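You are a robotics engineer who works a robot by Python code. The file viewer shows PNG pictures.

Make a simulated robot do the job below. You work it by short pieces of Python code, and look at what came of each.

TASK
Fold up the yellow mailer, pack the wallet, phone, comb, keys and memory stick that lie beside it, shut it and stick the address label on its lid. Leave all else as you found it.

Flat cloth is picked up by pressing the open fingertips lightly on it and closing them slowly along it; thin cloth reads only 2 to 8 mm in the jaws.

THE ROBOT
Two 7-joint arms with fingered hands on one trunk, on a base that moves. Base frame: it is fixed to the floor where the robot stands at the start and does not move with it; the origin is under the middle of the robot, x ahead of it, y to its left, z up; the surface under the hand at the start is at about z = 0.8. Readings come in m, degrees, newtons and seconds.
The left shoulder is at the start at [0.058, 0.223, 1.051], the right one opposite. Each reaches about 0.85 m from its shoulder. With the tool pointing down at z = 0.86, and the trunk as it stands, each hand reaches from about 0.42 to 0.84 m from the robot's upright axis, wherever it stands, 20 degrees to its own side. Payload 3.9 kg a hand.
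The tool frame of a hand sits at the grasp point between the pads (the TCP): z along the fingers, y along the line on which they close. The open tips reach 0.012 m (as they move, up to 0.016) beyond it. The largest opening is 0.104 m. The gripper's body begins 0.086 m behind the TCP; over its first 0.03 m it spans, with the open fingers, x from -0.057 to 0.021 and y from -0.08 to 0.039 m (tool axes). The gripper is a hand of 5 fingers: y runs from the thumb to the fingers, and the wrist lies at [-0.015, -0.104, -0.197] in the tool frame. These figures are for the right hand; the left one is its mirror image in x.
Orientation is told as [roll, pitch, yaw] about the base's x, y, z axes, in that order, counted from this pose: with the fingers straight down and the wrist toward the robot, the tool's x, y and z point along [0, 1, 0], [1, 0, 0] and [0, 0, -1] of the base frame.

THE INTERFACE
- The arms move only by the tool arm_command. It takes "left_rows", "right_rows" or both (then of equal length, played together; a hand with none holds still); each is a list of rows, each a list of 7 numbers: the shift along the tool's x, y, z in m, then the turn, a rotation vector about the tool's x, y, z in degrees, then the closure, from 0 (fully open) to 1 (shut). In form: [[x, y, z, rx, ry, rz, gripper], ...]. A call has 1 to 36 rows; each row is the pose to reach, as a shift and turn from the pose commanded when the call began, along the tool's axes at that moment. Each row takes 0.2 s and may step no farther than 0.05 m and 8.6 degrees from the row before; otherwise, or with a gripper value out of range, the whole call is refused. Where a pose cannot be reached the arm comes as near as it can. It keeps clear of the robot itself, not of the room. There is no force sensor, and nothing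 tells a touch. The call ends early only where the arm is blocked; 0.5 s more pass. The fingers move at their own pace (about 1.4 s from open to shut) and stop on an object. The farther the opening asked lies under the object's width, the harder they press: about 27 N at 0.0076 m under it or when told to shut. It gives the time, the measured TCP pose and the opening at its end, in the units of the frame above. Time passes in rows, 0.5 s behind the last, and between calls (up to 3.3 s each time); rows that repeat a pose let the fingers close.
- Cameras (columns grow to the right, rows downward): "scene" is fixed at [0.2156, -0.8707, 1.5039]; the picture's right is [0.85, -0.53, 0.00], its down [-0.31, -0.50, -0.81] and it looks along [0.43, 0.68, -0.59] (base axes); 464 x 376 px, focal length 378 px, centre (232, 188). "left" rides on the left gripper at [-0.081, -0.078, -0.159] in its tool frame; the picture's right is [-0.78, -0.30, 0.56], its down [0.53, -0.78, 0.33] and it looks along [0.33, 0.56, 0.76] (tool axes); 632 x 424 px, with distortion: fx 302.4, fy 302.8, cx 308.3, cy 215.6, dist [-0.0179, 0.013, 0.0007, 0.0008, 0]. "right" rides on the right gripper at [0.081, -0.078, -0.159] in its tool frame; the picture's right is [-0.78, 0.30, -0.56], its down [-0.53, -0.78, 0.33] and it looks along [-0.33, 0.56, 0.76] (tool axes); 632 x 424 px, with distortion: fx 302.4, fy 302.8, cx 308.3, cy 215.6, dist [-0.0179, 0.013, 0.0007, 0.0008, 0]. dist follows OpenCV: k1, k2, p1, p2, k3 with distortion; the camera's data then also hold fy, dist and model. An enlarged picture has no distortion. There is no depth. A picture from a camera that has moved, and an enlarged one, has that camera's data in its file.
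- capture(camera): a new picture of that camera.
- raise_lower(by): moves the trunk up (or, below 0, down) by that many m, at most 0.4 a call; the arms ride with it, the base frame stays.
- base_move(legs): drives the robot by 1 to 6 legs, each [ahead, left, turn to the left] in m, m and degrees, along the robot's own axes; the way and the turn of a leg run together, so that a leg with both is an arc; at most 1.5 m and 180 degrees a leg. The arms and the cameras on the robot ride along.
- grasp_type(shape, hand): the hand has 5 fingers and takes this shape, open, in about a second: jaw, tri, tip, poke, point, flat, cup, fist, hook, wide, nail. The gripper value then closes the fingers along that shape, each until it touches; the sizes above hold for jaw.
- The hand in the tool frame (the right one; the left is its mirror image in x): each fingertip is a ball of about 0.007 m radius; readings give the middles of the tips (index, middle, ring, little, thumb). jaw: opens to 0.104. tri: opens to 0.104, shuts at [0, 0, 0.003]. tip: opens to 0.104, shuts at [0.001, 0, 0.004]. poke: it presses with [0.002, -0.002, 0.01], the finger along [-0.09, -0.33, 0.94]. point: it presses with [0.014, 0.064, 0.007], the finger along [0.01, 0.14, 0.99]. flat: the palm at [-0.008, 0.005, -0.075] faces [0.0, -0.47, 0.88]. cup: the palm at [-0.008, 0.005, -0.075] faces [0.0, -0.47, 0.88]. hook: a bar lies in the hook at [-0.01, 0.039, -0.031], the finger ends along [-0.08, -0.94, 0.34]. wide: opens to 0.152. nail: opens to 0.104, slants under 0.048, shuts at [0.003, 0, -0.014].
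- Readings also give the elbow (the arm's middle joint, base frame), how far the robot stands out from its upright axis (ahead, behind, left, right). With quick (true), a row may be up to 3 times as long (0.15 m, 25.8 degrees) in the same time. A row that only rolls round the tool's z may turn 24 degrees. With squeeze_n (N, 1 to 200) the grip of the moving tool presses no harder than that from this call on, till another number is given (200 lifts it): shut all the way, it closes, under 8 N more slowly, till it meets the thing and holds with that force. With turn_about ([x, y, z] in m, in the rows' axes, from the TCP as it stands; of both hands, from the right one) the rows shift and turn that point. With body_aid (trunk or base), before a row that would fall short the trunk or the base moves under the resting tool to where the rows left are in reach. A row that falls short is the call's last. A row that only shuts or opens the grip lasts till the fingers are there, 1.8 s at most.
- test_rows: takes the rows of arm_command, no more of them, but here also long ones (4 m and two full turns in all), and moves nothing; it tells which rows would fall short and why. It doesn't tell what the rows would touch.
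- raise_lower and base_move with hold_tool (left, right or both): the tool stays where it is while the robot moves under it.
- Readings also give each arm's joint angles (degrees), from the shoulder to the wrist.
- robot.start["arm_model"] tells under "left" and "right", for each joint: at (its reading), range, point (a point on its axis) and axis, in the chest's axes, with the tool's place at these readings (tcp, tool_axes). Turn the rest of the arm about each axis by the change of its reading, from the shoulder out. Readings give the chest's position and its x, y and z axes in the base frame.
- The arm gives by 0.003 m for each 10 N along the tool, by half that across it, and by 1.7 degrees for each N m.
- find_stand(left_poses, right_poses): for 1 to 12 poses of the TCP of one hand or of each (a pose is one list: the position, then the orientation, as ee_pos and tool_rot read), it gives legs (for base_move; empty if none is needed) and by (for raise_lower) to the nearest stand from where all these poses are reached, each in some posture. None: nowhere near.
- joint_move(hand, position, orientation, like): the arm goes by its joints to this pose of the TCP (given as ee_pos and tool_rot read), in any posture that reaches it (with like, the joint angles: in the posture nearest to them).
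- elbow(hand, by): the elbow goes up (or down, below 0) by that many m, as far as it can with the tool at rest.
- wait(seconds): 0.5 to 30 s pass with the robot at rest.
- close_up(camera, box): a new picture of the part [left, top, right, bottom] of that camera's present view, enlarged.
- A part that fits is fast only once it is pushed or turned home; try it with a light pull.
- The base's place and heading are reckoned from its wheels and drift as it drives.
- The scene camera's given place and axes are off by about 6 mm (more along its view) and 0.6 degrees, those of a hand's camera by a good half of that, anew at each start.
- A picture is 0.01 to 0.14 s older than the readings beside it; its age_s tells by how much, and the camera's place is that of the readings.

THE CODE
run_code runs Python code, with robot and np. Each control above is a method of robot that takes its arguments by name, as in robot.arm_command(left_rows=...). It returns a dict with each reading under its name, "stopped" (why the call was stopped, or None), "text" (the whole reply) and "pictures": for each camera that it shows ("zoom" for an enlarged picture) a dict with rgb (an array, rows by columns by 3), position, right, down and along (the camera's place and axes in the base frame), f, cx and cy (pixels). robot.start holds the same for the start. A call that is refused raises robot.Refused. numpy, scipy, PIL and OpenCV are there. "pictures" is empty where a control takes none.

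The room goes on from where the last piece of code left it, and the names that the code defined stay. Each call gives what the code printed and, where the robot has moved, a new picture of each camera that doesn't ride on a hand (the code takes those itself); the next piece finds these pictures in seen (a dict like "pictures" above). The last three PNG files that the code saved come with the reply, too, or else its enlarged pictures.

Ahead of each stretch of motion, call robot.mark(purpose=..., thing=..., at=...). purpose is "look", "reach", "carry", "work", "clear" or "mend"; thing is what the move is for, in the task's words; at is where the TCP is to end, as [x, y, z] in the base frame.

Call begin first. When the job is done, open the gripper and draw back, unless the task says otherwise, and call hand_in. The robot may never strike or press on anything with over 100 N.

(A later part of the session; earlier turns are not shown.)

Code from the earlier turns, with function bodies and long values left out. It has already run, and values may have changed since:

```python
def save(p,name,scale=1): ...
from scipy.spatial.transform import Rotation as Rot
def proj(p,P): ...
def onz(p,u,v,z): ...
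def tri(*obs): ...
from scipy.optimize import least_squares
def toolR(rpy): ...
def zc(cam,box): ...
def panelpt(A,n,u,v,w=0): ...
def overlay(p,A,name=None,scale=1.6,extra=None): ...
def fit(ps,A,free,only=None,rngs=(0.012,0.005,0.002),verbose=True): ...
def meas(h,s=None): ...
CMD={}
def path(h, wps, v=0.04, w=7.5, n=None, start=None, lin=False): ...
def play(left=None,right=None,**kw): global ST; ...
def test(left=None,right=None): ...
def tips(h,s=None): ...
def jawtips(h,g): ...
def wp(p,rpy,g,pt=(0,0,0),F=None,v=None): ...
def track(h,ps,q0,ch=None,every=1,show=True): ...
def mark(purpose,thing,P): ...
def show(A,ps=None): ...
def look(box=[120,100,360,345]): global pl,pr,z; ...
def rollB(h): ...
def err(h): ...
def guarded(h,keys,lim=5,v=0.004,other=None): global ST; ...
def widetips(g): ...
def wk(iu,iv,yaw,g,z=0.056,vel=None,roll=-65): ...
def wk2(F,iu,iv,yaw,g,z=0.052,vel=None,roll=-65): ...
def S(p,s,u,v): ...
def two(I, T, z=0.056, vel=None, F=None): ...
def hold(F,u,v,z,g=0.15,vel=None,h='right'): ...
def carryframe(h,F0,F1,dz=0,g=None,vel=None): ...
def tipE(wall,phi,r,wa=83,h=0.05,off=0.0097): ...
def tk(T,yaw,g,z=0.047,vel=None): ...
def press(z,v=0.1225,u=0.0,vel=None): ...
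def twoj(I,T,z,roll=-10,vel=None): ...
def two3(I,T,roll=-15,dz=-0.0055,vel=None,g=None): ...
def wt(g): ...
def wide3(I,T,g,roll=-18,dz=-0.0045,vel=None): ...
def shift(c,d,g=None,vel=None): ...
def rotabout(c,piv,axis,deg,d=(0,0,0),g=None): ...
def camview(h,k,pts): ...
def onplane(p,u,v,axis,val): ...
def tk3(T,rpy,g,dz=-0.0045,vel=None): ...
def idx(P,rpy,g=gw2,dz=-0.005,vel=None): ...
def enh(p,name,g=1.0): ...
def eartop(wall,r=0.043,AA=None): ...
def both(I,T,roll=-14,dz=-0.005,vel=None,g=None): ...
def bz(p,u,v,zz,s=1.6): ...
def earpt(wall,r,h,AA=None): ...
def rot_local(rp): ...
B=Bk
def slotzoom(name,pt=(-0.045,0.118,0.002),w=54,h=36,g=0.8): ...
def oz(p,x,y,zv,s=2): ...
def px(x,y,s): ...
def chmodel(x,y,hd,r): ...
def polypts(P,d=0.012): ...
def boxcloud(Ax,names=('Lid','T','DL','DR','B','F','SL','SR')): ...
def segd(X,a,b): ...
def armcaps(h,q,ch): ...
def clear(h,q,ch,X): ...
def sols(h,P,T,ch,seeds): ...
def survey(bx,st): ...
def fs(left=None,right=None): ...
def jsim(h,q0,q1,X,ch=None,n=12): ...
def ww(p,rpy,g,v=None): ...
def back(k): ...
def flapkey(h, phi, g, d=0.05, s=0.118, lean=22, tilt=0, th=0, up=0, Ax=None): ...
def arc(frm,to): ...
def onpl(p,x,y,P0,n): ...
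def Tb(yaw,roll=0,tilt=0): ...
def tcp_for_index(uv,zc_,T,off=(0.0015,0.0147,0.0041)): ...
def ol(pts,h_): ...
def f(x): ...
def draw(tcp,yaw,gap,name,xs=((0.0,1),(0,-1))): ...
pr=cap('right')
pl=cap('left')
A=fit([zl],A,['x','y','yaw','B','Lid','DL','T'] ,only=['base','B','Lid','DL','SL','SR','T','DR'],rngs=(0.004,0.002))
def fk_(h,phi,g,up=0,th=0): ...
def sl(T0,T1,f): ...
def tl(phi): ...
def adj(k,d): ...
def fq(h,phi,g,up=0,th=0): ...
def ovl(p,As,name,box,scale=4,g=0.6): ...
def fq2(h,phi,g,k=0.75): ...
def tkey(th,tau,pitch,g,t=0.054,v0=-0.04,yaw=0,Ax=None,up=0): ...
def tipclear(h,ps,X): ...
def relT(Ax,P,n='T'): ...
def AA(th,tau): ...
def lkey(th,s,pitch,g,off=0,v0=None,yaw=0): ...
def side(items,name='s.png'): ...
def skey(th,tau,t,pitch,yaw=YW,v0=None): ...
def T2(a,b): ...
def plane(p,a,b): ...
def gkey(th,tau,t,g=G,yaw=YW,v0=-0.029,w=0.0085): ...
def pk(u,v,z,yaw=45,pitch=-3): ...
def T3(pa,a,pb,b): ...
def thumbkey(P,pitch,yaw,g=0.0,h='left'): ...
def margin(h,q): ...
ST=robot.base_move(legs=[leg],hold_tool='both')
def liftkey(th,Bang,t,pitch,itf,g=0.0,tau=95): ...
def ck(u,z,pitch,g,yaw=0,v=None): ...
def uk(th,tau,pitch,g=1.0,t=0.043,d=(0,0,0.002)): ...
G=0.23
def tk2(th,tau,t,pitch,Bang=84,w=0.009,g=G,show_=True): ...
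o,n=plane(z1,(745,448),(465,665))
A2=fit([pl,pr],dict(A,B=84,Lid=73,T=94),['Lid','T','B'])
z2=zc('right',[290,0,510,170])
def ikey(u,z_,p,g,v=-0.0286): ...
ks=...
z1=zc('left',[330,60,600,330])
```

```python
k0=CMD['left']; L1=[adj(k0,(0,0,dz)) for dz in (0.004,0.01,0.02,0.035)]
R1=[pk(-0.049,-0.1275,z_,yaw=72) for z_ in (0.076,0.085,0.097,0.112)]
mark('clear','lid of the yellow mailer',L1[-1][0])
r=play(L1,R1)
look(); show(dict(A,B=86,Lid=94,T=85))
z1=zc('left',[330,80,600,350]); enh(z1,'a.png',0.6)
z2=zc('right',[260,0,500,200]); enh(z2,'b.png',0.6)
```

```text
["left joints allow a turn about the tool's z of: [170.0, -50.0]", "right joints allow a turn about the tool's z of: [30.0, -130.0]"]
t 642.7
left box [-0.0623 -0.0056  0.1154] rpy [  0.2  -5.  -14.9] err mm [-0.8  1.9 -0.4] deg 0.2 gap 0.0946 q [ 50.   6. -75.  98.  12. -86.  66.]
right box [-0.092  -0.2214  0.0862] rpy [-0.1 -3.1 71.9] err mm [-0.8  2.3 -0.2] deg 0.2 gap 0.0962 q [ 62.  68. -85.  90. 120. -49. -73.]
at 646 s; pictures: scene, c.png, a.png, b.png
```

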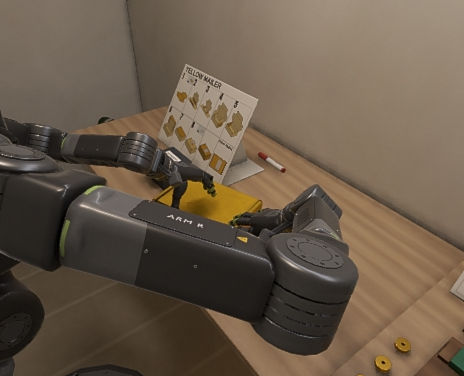

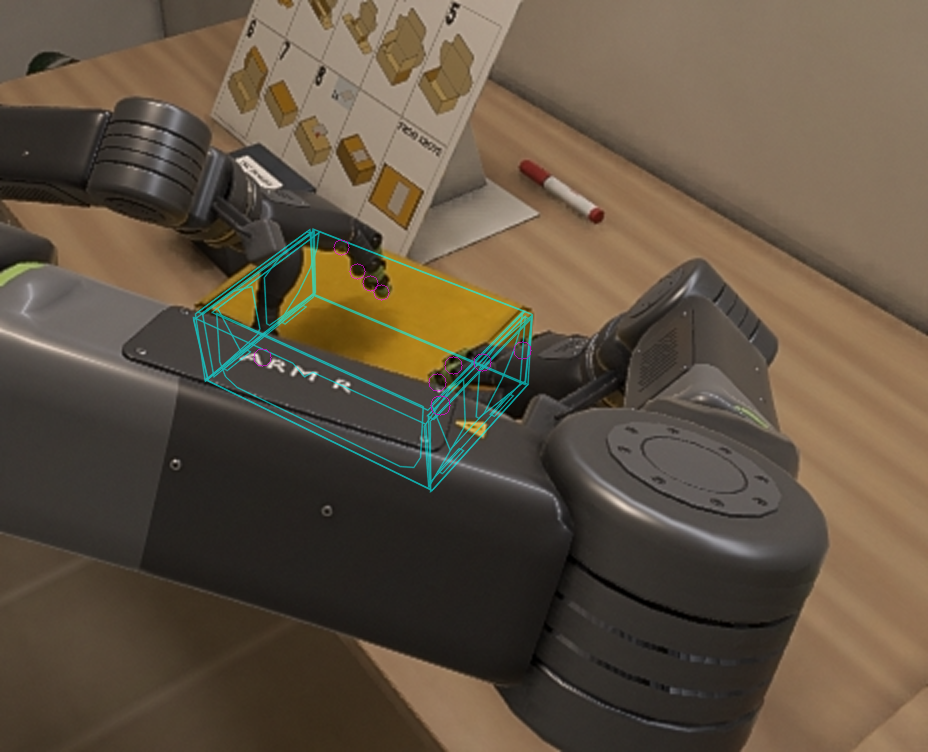

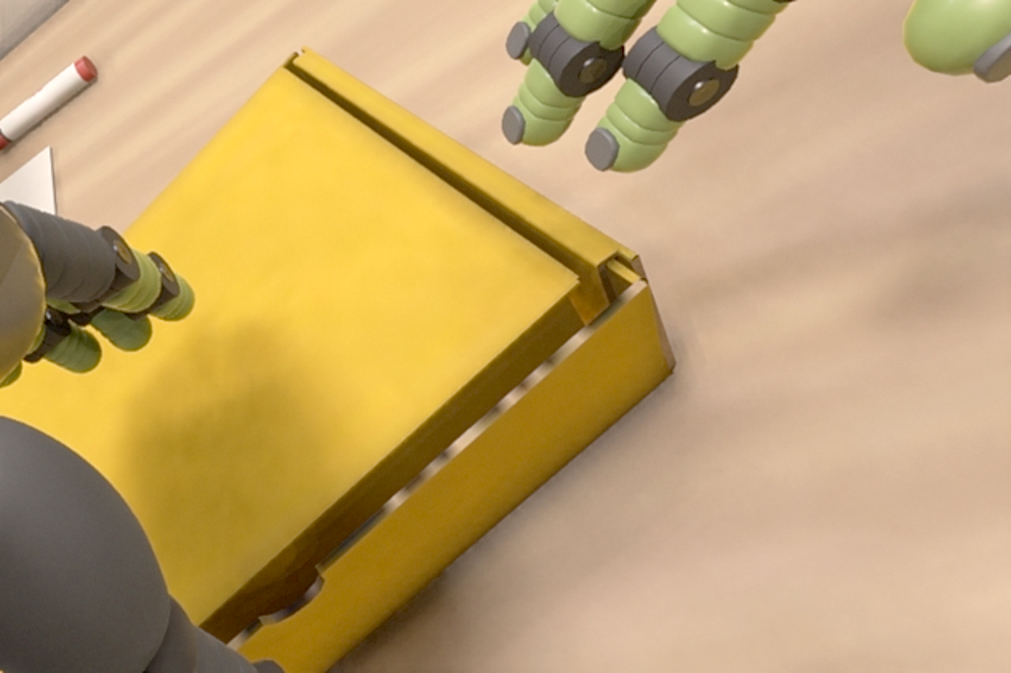

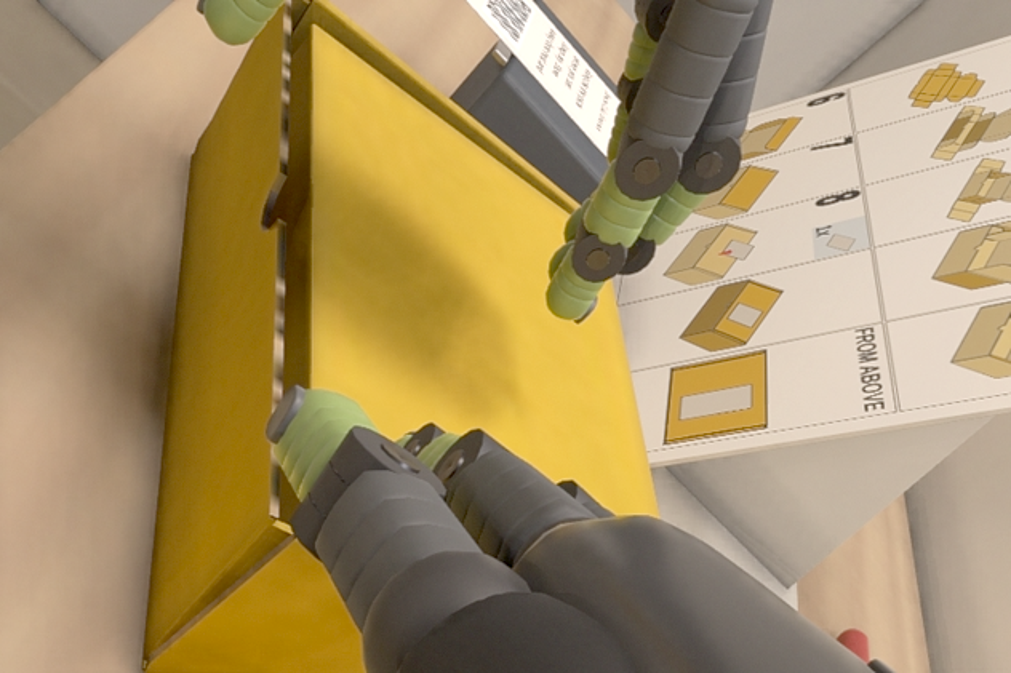

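```python
print('F top R',T3(z1,(645,281),z2,(274,519)),'notch R',T3(z1,(320,568),z2,(279,222)))
o,n=plane(z1,(579,279),(205,622))
print('ridge',[np.round(B.b(onpl(z2,*px(*q,1.6),o,n)),4) for q in [(312,30),(311,200),(310,380)]])
for zz in (0.076,0.079): print(zz,'ridge R',np.round(B.b(onz(z1,*px(579,279,1.6),0.8036+zz)),4),'back R',np.round(B.b(onz(z1,*px(285,66,1.6),0.8036+zz)),4),'ridge L',np.round(B.b(onz(z2,*px(313,25,1.6),0.8036+zz)),4),'rim R front',np.round(B.b(onz(z1,*px(600,264,1.6),0.8036+zz)),4))
save(pl,'a.png',1.6); save(pr,'b.png',1.6)
print(np.round(B.b(pl['position']),3),np.round(B.b(pr['position']),3))
```

```text
F top R (array([-0.0823, -0.1175,  0.075 ]), [0.0006, 0.0006]) notch R (array([-0.0806, -0.0063,  0.0749]), [0.0002, 0.0002])
ridge [array([-0.0688,  0.1027,  0.0771]), array([-0.0691,  0.0128,  0.0754]), array([-0.0693, -0.0626,  0.0741])]
0.076 ridge R [-0.0709 -0.1086  0.076 ] back R [ 0.084  -0.1136  0.076 ] ridge L [-0.0675  0.1089  0.076 ] rim R front [-0.0718 -0.1146  0.076 ]
0.079 ridge R [-0.0724 -0.1078  0.079 ] back R [ 0.08   -0.1128  0.079 ] ridge L [-0.0699  0.1017  0.079 ] rim R front [-0.0734 -0.1138  0.079 ]
[-0.171 -0.061  0.266] [-0.194 -0.276  0.235]
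at 646 s; pictures: a.png, b.png
```

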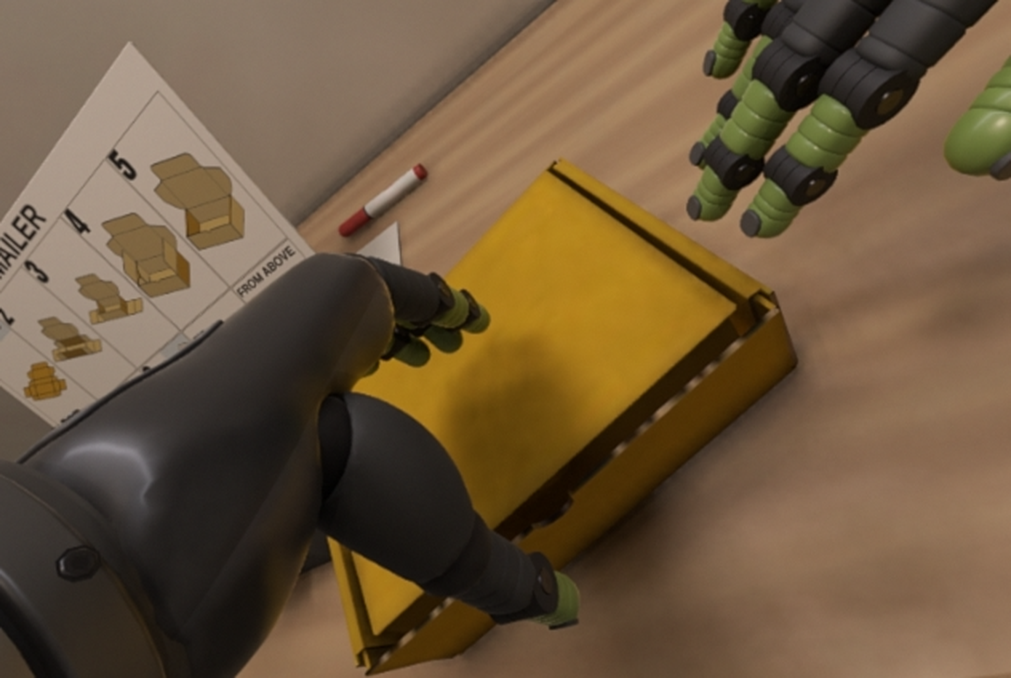

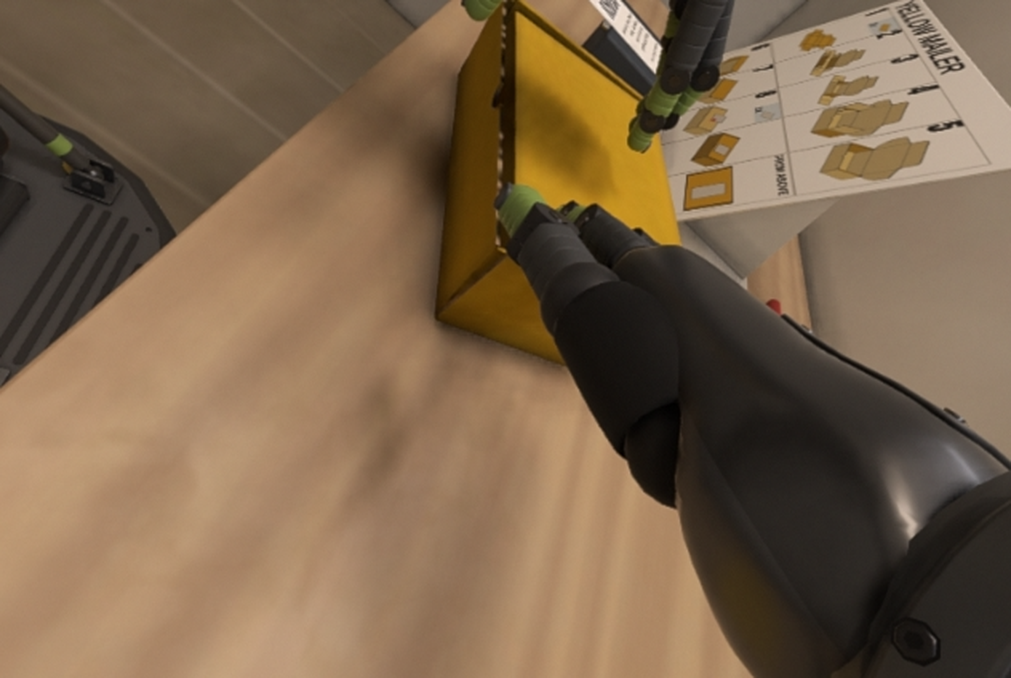

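```python
W=[wp((-0.078,0.10,0.15),(0,-27,-18),0.25),ww((0.452,0.085,0.935),(0,-56,3.2),0.55)]
L1=path('left',W); print(len(L1)); 
pre=ww((0.485,0.091,0.888),(0,-70,3.2),0.6); pick=ww((0.527,0.093,0.883),(0,-70,3.2),0.6)
print(tipclear('left',L1,boxcloud(dict(A,B=88,Lid=93,T=86))))
track('left',L1+[pre,pick],ST['left_joint angles'],every=2); test(L1+path('left',[pre,pick],start=L1[-1]),None)
print(camview('left',L1[-1],[B.b(np.array(p)) for p in [(0.513,0.13,0.882),(0.517,0.054,0.883),(0.63,0.1,0.878)]]))
```

```text
8
[0.051, 0.056, 0.053, 0.051, 0.067, 0.095, 0.129, 0.163]
0 [ 49.  14. -76. 109.   6. -85.  68.] err 0.000 0.0 margin 30 elbow [-0.23  0.38  0.25] wrist [-0.21  0.08  0.3 ]
2 [ 44.  31. -79. 124. -11. -77.  73.] err 0.000 0.0 margin 20 elbow [-0.27  0.47  0.25] wrist [-0.25  0.17  0.28]
4 [ 37.  46. -80. 126. -30. -61.  85.] err 0.000 0.0 margin 18 elbow [-0.32  0.55  0.27] wrist [-0.25  0.25  0.24]
6 [ 31.  58. -78. 118. -59. -48. 112.] err 0.000 0.0 margin 26 elbow [-0.37  0.59  0.3 ] wrist [-0.24  0.34  0.19]
8 [ 31.  47. -84.  85. -97. -63. 151.] err 0.000 0.0 margin 21 elbow [-0.35  0.55  0.25] wrist [-0.2   0.37  0.05]
9 [ 34.  41. -84.  77. -97. -61. 154.] err 0.000 0.0 margin 18 elbow [-0.32  0.52  0.24] wrist [-0.16  0.36  0.05]
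11 rows: every row is in reach
left fingertips at the last pose, as now bent (base frame): [[0.549, 0.089, 0.936], [0.549, 0.106, 0.937], [0.545, 0.123, 0.939], [0.525, 0.137, 0.943], [0.507, 0.093, 0.826]]
(array([-0.222,  0.274,  0.156]), [[330.0, 320.0], [407.0, 278.0], [379.0, 262.0]])
at 648 s; pictures: scene
```

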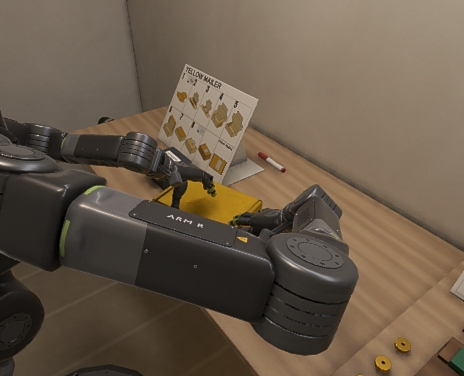

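```python
mark('reach','address label',np.array([0.527,0.093,0.883]))
r=play(L1,None)
look(); save(pl,'a.png',1.6)
z1=zc('left',[280,220,460,370]); enh(z1,'b.png',0.8)
z3=zc('scene',[130,135,210,195]); enh(z3,'c.png',0.9)
```

```text
["left joints allow a turn about the tool's z of: [110.0, -190.0]"]
t 651.1
left box [-0.0313  0.2904  0.1346] rpy [ -0.3 -55.9 -20.5] err mm [-1.8  3.1  3.2] deg 0.2 gap 0.047 q [ 27.  61. -75. 111. -76. -47. 130.]
right box [-0.0923 -0.2219  0.0884] rpy [-0.1 -3.  71.8] err mm [-1.1  1.7  2. ] deg 0.2 gap 0.0962 q [ 62.  68. -85.  90. 120. -49. -73.]
at 651 s; pictures: scene, a.png, b.png, c.png
```

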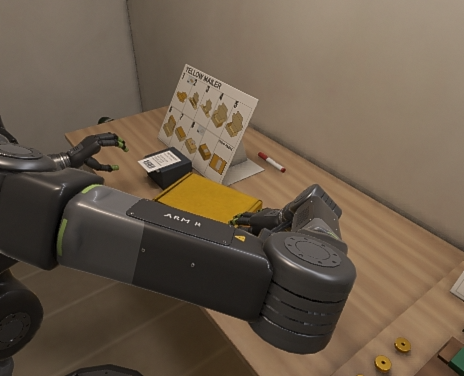

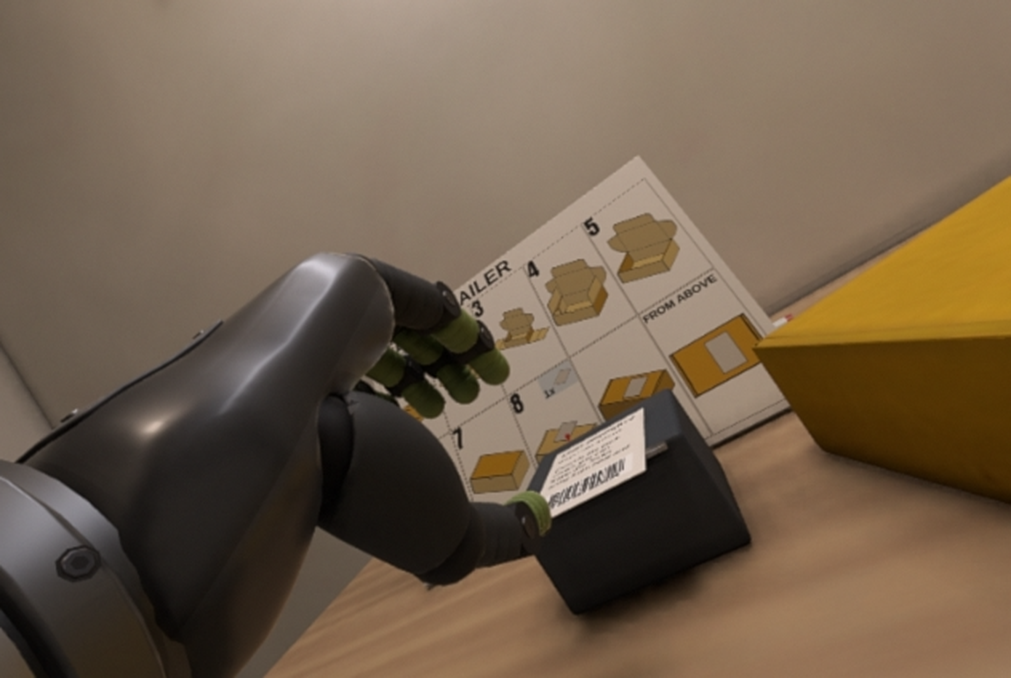

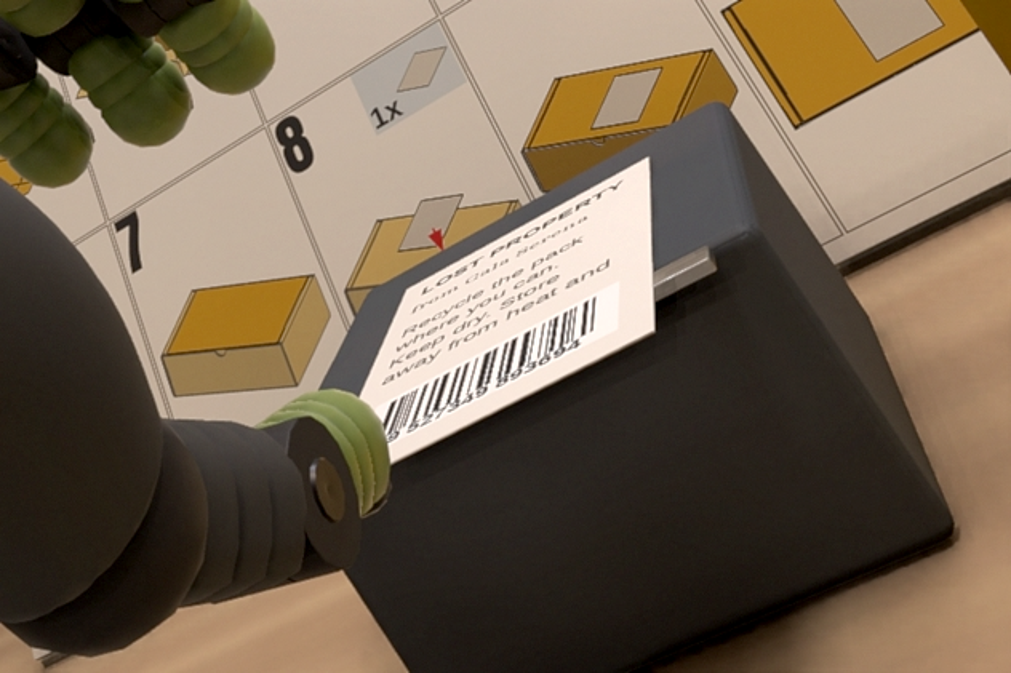

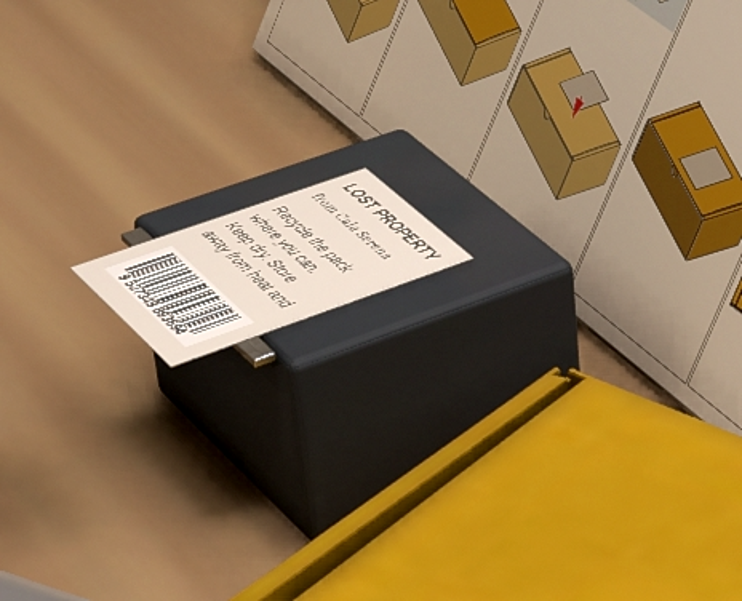

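```python
def TW(pa,a,pb,b):
    X,e=tri((pa,*px(*a,1.6)),(pb,*px(*b,1.6))); return np.round(X,4),e
print(z3['rgb'].shape)
nr=TW(z1,(655,332),z3,(173,366)); fr=TW(z1,(650,157),z3,(473,258)); fl=TW(z1,(405,290),z3,(365,167))
print('near right',nr,'far right',fr,'far left',fl)
print('bar right front top',TW(z1,(716,265),z3,(256,358)))
nl=nr[0]+fl[0]-fr[0]; print('near left (parallelogram)',nl, 'scene ray', np.round(onz(z3,*px(71,266,1.6),nr[0][2]),4), np.round(onz(z3,*px(173,366,1.6),nr[0][2]),4))
print('size',np.linalg.norm(fr[0]-nr[0]),np.linalg.norm(fr[0]-fl[0]),'yaw',np.degrees(np.arctan2(*(fr[0]-nr[0])[1::-1])),np.degrees(np.arctan2(*(fl[0]-fr[0])[1::-1]))-90)
z2=zc('right',[340,0,440,80]); enh(z2,'a.png',0.8)
```

```text
(376, 464, 3)
near right (array([0.5236, 0.0653, 0.876 ]), [0.0002, 0.0002]) far right (array([0.6356, 0.0719, 0.877 ]), [0.0003, 0.0003]) far left (array([0.6309, 0.1488, 0.8772]), [0.0003, 0.0003])
bar right front top (array([0.5483, 0.0549, 0.8748]), [0.0014, 0.0014])
near left (parallelogram) [0.5189 0.1422 0.8762] scene ray [0.5185 0.1427 0.876 ] [0.5238 0.0657 0.876 ]
size 0.1121987522212258 0.07704375380262826 yaw 3.372458337386026 3.4974721260599893
at 651 s; pictures: a.png
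```

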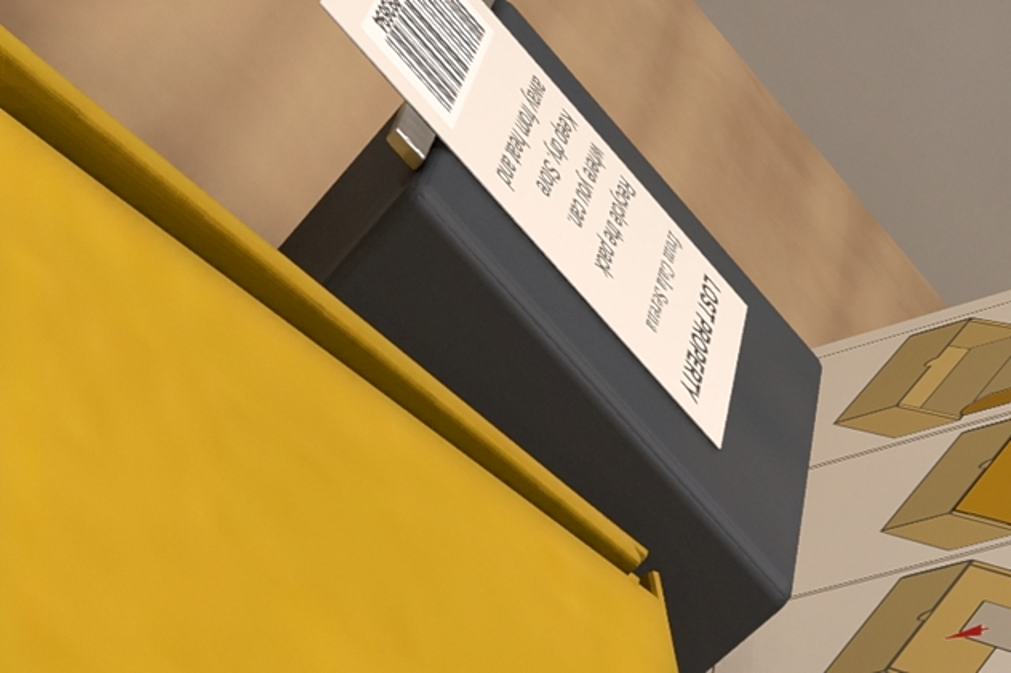

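```python
fr2=TW(z1,(650,157),z2,(721,447)); fl2=TW(z1,(405,290),z2,(747,305)); print(fr2,fl2,'bar',TW(z1,(716,265),z2,(397,131)))
for zz in (0.875,0.877,0.879):
    a=onz(z1,*px(655,332,1.6),zz); b=onz(z1,*px(650,157,1.6),zz); c=onz(z1,*px(405,290,1.6),zz); print(zz,np.round(a,4),np.round(b,4),np.round(c,4),'%.4f %.4f'%(np.linalg.norm(a-b),np.linalg.norm(b-c)))
o,n=plane(z2,(721,447),(322,2)); print('near right on right-edge plane',np.round(onpl(z1,*px(655,332,1.6),o,n),4))
```

```text
(array([0.6351, 0.0715, 0.8763]), [0.0006, 0.0006]) (array([0.6304, 0.1485, 0.8763]), [0.0013, 0.0013]) bar (array([0.5471, 0.054 , 0.8739]), [0.0, 0.0])
0.875 [0.5258 0.0658 0.875 ] [0.6427 0.0732 0.875 ] [0.6408 0.1532 0.875 ] 0.1171 0.0800
0.877 [0.5204 0.0643 0.877 ] [0.6346 0.0715 0.877 ] [0.6327 0.1497 0.877 ] 0.1145 0.0782
0.879 [0.5149 0.0627 0.879 ] [0.6265 0.0698 0.879 ] [0.6247 0.1462 0.879 ] 0.1119 0.0764
near right on right-edge plane [0.5259 0.0658 0.875 ]
at 651 s; pictures: none, as the robot has not moved
```

```python
LY=3.4; e=np.array([np.cos(np.radians(LY)),np.sin(np.radians(LY)),0]); LE=np.array([0.5212,0.1039,0.876])
def lk(d,dz=0,pitch=-75,g=0.72): return ww(LE+e*d+np.array([0,-0.003,0.001+dz]),(0,pitch,LY),g)
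L1=path('left',[lk(-0.04,0.008,-70,0.7),lk(-0.014,0.0,-75)+(0.018,)]); print(len(L1)); test(L1+[lk(0.010)],None)
r=play(L1,None)
print(np.round(tips('left'),4), np.round(meas('left')[0]-CMD['left'][0],4))
look(); overlay(pl,dict(A,B=88,Lid=93,T=86),'a.png',extra=np.r_[tips('left')])
z1=zc('left',[270,190,450,340]); enh(z1,'b.png',0.8)
z3=zc('scene',[115,135,205,205]); enh(z3,'c.png',0.8)
```

```text
4
5 rows: every row is in reach
left fingertips at the last pose, as now bent (base frame): [[0.542, 0.097, 0.905], [0.541, 0.114, 0.906], [0.537, 0.131, 0.907], [0.525, 0.144, 0.912], [0.525, 0.102, 0.846]]
["left joints allow a turn about the tool's z of: [200.0, -230.0]"]
t 652.9
left box [0.0264 0.2804 0.0729] rpy [  0.  -74.8 -20.7] err mm [-0.6  1.8 -0.5] deg 0.2 gap 0.0288 q [  28.   40.  -78.   73. -107.  -65.  160.]
right box [-0.0921 -0.2223  0.0882] rpy [-0.  -3.  71.8] err mm [-0.9  1.3  1.8] deg 0.2 gap 0.0962 q [ 62.  68. -85.  90. 120. -49. -73.]
[[0.5156 0.0968 0.8949]
 [0.5148 0.1137 0.8971]
 [0.5105 0.129  0.8985]
 [0.4982 0.1437 0.9028]
 [0.5024 0.1017 0.8537]] [-0.0013  0.0014 -0.0005]
at 653 s; pictures: scene, a.png, b.png, c.png
```

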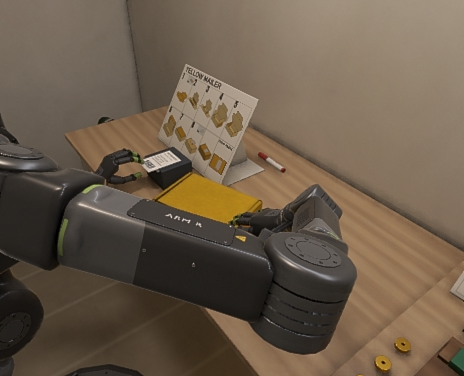

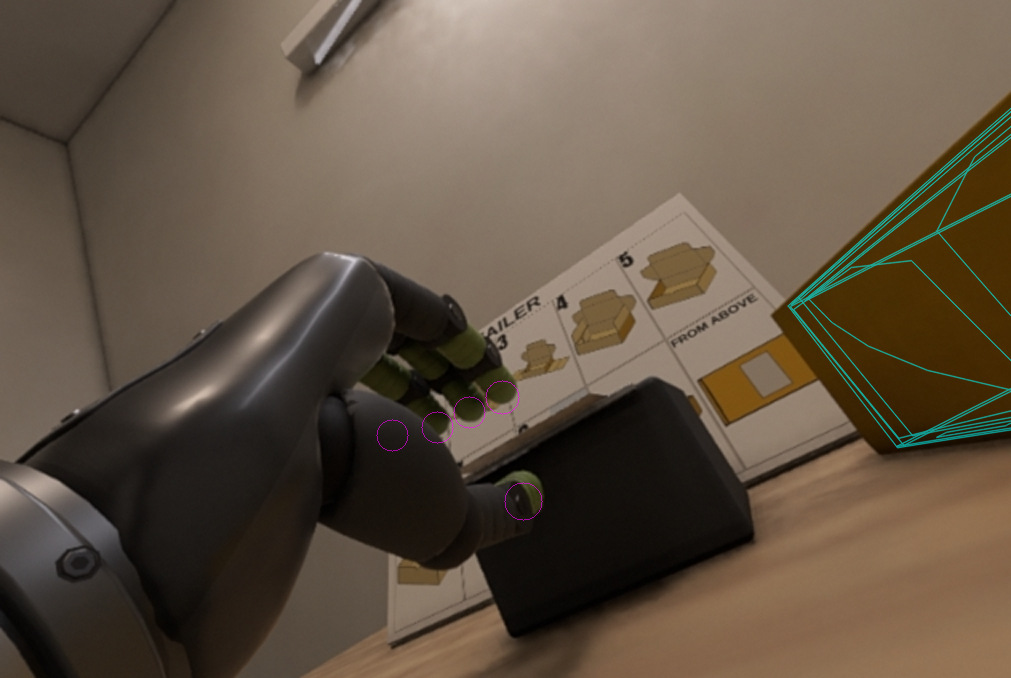

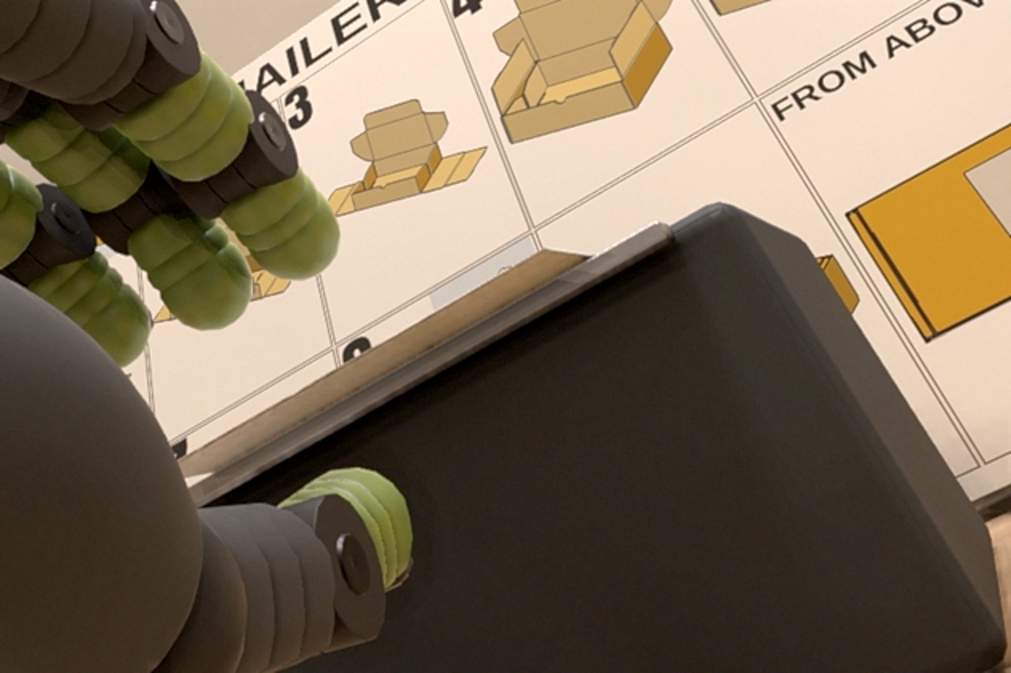

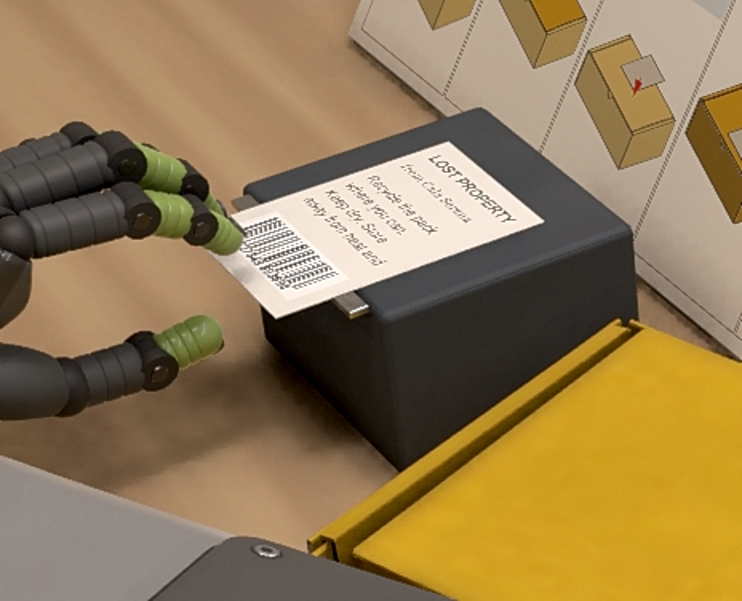

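```python
print((proj(z1,np.array([nr[0],[0.5471,0.054,0.8739]]))+0.5)*1.6, 'seen (541,250),(660,222)')
print(TW(z1,(541,250),z3,(276,318)))
tp=tips('left'); print((proj(z3,tp[[0,4]])+0.5)*1.6,'seen index (229,238), thumb (205,333)')
print((proj(z1,tp[[0,1,4]])+0.5)*1.6)
```

```text
[[552.0881 267.2141]
 [669.5017 241.9228]] seen (541,250),(660,222)
(array([0.5223, 0.0645, 0.8779]), [0.0009, 0.0009])
[[218.2014 242.7548]
 [195.078  339.9079]] seen index (229,238), thumb (205,333)
[[297.9056 261.5834]
 [205.2837 303.5936]
 [356.8168 551.1992]]
at 653 s; pictures: none, as the robot has not moved
```

```python
L1=[lk(-0.001,0.0015),lk(0.007,0.002),lk(0.011,0.002),lk(0.011,0.002,g=1.0)]
r=play(L1,None,squeeze_n=15)
print(np.round(tips('left'),4), np.round(meas('left')[0]-CMD['left'][0],4))
look()
z1=zc('left',[270,190,450,340]); enh(z1,'b.png',0.8)
z3=zc('scene',[115,135,205,205]); enh(z3,'c.png',0.8)
```

```text
["left joints allow a turn about the tool's z of: [230.0, -230.0]"]
t 655.4
left box [0.0506 0.2717 0.0747] rpy [  0.  -74.9 -20.8] err mm [ 0.1  2.  -0.7] deg 0.2 gap 0.0 q [  31.   37.  -77.   68. -107.  -64.  161.]
right box [-0.0922 -0.2224  0.0882] rpy [-0.  -3.1 71.9] err mm [-1.   1.3  1.8] deg 0.1 gap 0.0962 q [ 62.  68. -85.  90. 120. -49. -73.]
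[[0.536  0.0978 0.8795]
 [0.5362 0.1147 0.8808]
 [0.5305 0.1312 0.8807]
 [0.5185 0.1457 0.8846]
 [0.5321 0.1037 0.8686]] [-0.0007  0.0018 -0.0007]
at 655 s; pictures: scene, b.png, c.png
```

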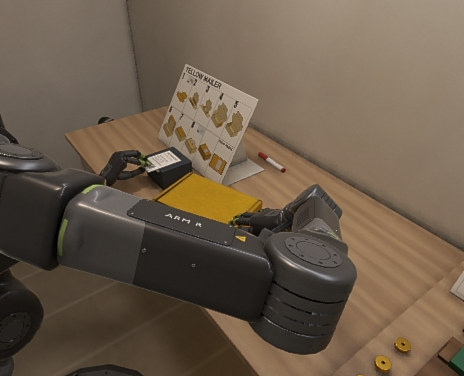

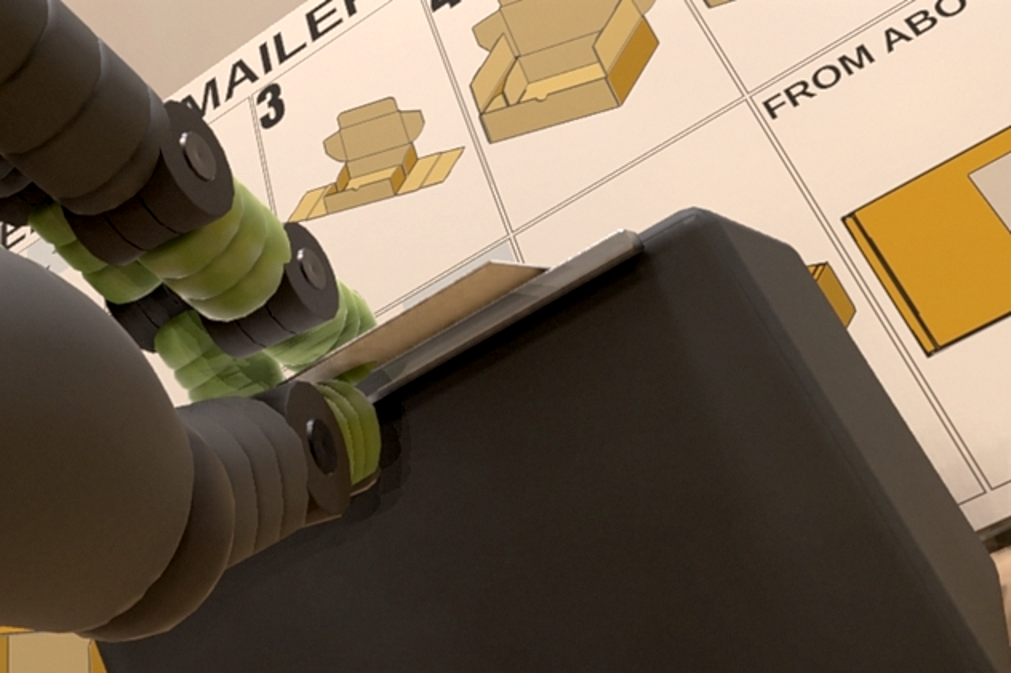

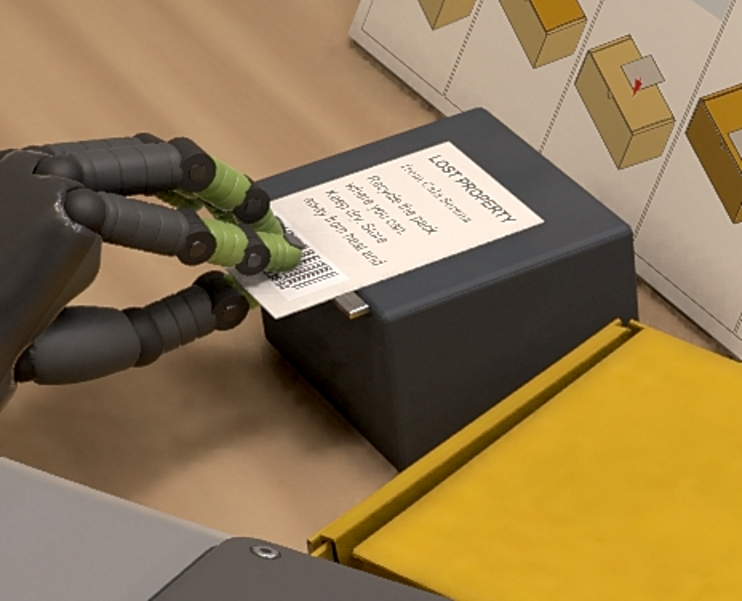

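```python
L1=[lk(0.011-a,0.002+b,g=1.0) for a,b in [(0.002,0.002),(0.006,0.006),(0.012,0.013),(0.02,0.024),(0.028,0.038)]]
mark('carry','address label',B.w((-0.036,0.003,0.10)))
r=play(L1,None)
print(np.round(tips('left'),4), np.round(meas('left')[0]-CMD['left'][0],4))
look()
z1=zc('left',[270,190,450,340]); enh(z1,'b.png',0.8)
z3=zc('scene',[110,125,205,200]); enh(z3,'c.png',0.8)
```

```text
["left joints allow a turn about the tool's z of: [230.0, -220.0]"]
t 656.9
left box [0.0218 0.2811 0.1144] rpy [  0.  -74.8 -20.7] err mm [-2.4  1.5  1. ] deg 0.2 gap 0.0 q [  28.   46.  -75.   84. -103.  -61.  154.]
right box [-0.0923 -0.222   0.0883] rpy [-0.1 -3.1 71.9] err mm [-1.1  1.6  1.9] deg 0.2 gap 0.0962 q [ 62.  68. -85.  90. 120. -49. -73.]
[[0.5063 0.0957 0.9189]
 [0.5047 0.1115 0.9184]
 [0.5006 0.1281 0.9185]
 [0.4877 0.142  0.9218]
 [0.5018 0.1002 0.9094]] [-0.0028  0.0004  0.001 ]
at 657 s; pictures: scene, b.png, c.png
```

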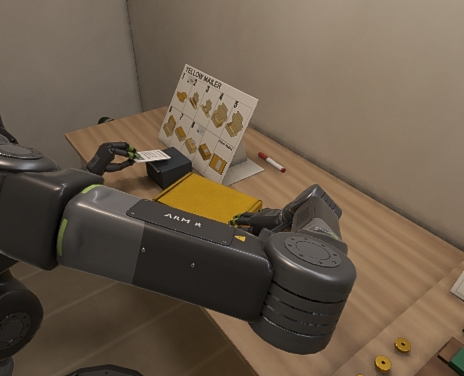

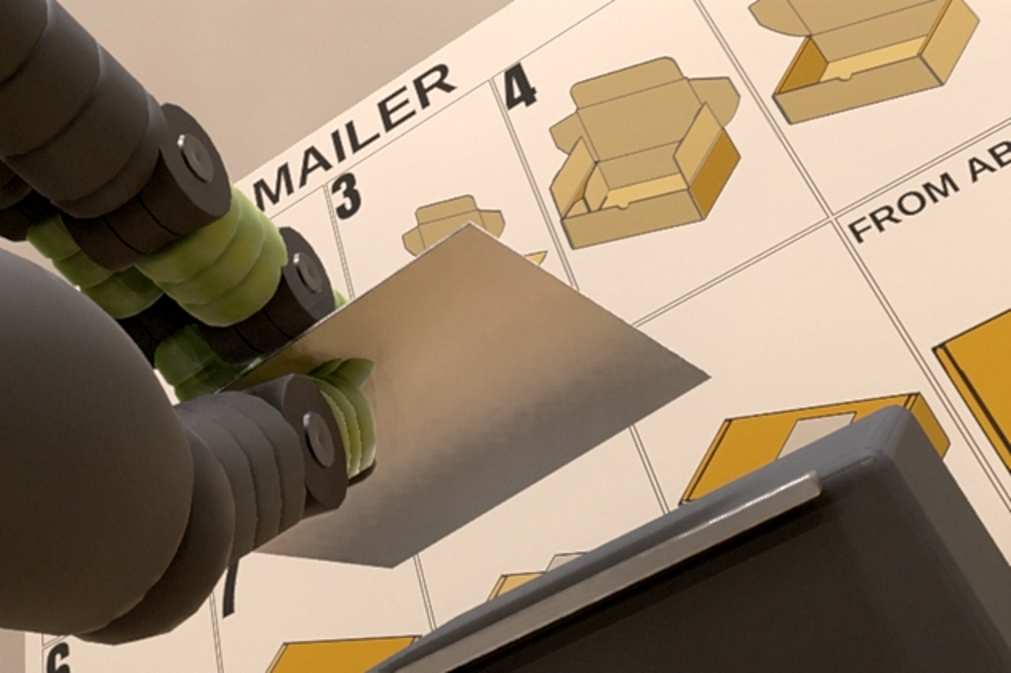

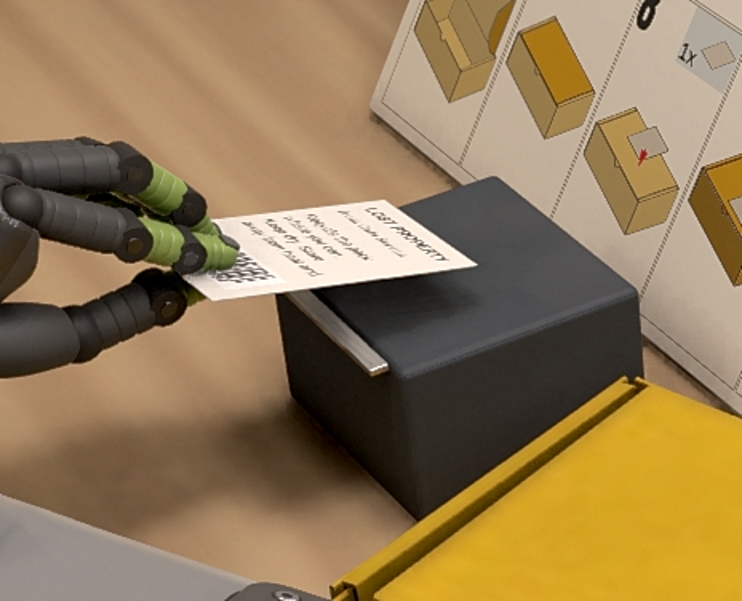

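```python
cs=[TW(z1,a,z3,b) for a,b in [((470,222),(213,301)),((710,377),(479,265)),((393,567),(389,200))]]; print(cs)
LC=np.array([[-0.056,-0.0385,0],[0.056,-0.0385,0],[0.056,0.0385,0],[-0.056,0.0385,0]])
def labfit(obs,x0):
    def f(x):
        Rm=Rot.from_rotvec(x[3:]).as_matrix(); out=[]
        for p,i,q,w in obs: out+=list(((proj(p,(x[:3]+Rm@LC[i])[None])[0]+0.5)*1.6-0.5-np.array(q))*w)
        return out
    s=least_squares(f,x0); return s.x[:3],Rot.from_rotvec(s.x[3:]).as_matrix(),np.round(s.fun,1)
c,Rm,res=labfit([(z1,0,(470,222),1),(z1,1,(710,377),1),(z1,2,(393,567),1),(z3,0,(213,301),0.5),(z3,1,(479,265),0.5),(z3,2,(389,200),0.5)],np.r_[0.545,0.105,0.9,0,0.35,0.06])
print(np.round(c,4),np.round(Rot.from_matrix(Rm).as_euler('ZYX',degrees=True),1),res)
c2,Rm2,res=labfit([(z1,0,(470,222),1),(z1,1,(710,377),1),(z1,2,(393,567),1)],np.r_[c,Rot.from_matrix(Rm).as_rotvec()])
print(np.round(c2,4),np.round(Rot.from_matrix(Rm2).as_euler('ZYX',degrees=True),1))
m=meas('left'); LT=(m[1].T@(c-m[0]),m[1].T@Rm); print(np.round(LT[0],4),np.round(LT[1],3))
print('tips in label frame',np.round((tips('left')-c)@Rm,4))
```

```text
[(array([0.4926, 0.062 , 0.923 ]), [0.0009, 0.0009]), (array([0.6037, 0.0717, 0.8973]), [0.0005, 0.0005]), (array([0.5974, 0.1475, 0.8928]), [0.0013, 0.0013])]
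[0.5453 0.1056 0.9089] [ 4.3 13.6 -3.1] [ 0.2  0.6  1.7 -0.9 -0.6  0.7  0.6 -3.7 -1.1 -0.6 -2.7 -2.1]
[0.5474 0.1064 0.9092] [ 4.4 13.9 -3. ]
[0.0028 0.0028 0.0449] [[ 0.017  0.998  0.058]
 [ 0.027 -0.058  0.998]
 [ 0.999 -0.016 -0.028]]
tips in label frame [[-0.0409 -0.007   0.    ]
 [-0.0411  0.0089  0.0003]
 [-0.0439  0.0258  0.0006]
 [-0.0562  0.0405  0.0018]
 [-0.0427 -0.0016 -0.0099]]
at 657 s; pictures: none, as the robot has not moved
```

```python
print(LT); print(LC)
look()
print(meas('left'), meas('right'))
```

```text
(array([0.0028, 0.0028, 0.0449]), array([[ 0.0173,  0.9982,  0.0575],
       [ 0.0272, -0.058 ,  0.9979],
       [ 0.9995, -0.0157, -0.0281]]))
[[-0.056  -0.0385  0.    ]
 [ 0.056  -0.0385  0.    ]
 [ 0.056   0.0385  0.    ]
 [-0.056   0.0385  0.    ]]
(array([0.5014, 0.1003, 0.918 ]), array([[-0.0576,  0.2618,  0.9634],
       [ 0.9983,  0.0151,  0.0556],
       [ 0.    ,  0.965 , -0.2622]])) (array([ 0.6018, -0.4058,  0.8919]), array([[-0.9947, -0.1026, -0.0038],
       [-0.1027,  0.9932,  0.054 ],
       [-0.0017,  0.0541, -0.9985]]))
at 657 s; pictures: 1553_zoom.png
```

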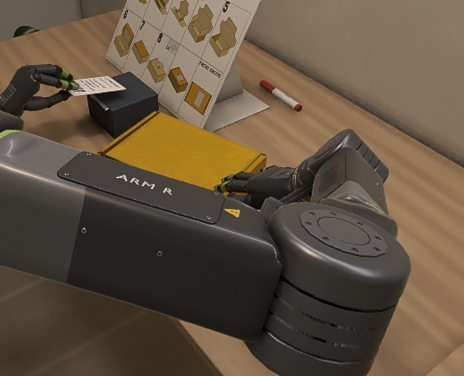

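```python
enh(pl,'l.png',0.7); enh(pr,'r.png',0.7)
print(ST['text'])
print(np.round(B.b(tips('left')),3) if True else '')
print(np.round([B.b(t) for t in tips('right')],3))
def labcorners(k): 
    c=k[0]+k[1]@LT[0]; Rm=k[1]@LT[1]; return np.array([B.b(c+Rm@x) for x in LC])
print(np.round(labcorners(meas('left')),4))
```

```text
t: 656.9
left_ee_pos: [0.5014, 0.1003, 0.918]
left_tool_rot: [0.0, -74.8, 3.3]
left_finger_gap: 0.0
left_shape: jaw
left_fingertips: [[-0.0049, 0.0021, 0.0042], [0.011, 0.0014, 0.0037], [0.0278, 0.0007, 0.0006], [0.0424, 0.0007, -0.0119], [-0.0001, -0.0082, 0.0026]]
left_joint angles: [28.1, 45.5, -75.2, 83.9, -103.3, -61.2, 154.1]
left_elbow: [0.0543, 0.1907, 1.0477]
right_ee_pos: [0.6018, -0.4058, 0.8919]
right_tool_rot: [-0.1, -3.1, 95.9]
right_finger_gap: 0.0962
right_shape: flat
right_fingertips: [[0.0125, 0.0965, -0.0237], [-0.0114, 0.1066, -0.0205], [-0.0323, 0.0953, -0.0204], [-0.0546, 0.075, -0.0368], [0.0412, 0.0573, -0.0475]]
right_joint angles: [62.1, 68.0, -85.1, 89.7, 120.5, -49.2, -73.3]
right_elbow: [0.4149, -0.7001, 1.1956]
left joints allow a turn about the tool's z of: [230.0, -220.0]
trunk travel left (down, up): [-0.374, 0.018]
robot x, y, heading: [0.0968, -0.2687, 21.6]
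stands out: [0.531, 0.315, 0.516, 0.583]
chest position: [0.0702, -0.2803, 1.2598]
chest axes: [[0.9299, 0.3678, -0.0022], [-0.3678, 0.9299, 0.0005], [0.0022, 0.0003, 1.0]]
[[0.024 0.275 0.115]
 [0.029 0.29  0.115]
 [0.032 0.307 0.115]
 [0.026 0.325 0.118]
 [0.022 0.281 0.106]]
[[-0.075 -0.128  0.117]
 [-0.049 -0.125  0.115]
 [-0.032 -0.143  0.114]
 [-0.018 -0.17   0.129]
 [-0.115 -0.157  0.139]]
[[0.0003 0.2502 0.1205]
 [0.1028 0.2135 0.0941]
 [0.1278 0.2862 0.0901]
 [0.0253 0.3229 0.1165]]
at 657 s; pictures: l.png, r.png
```

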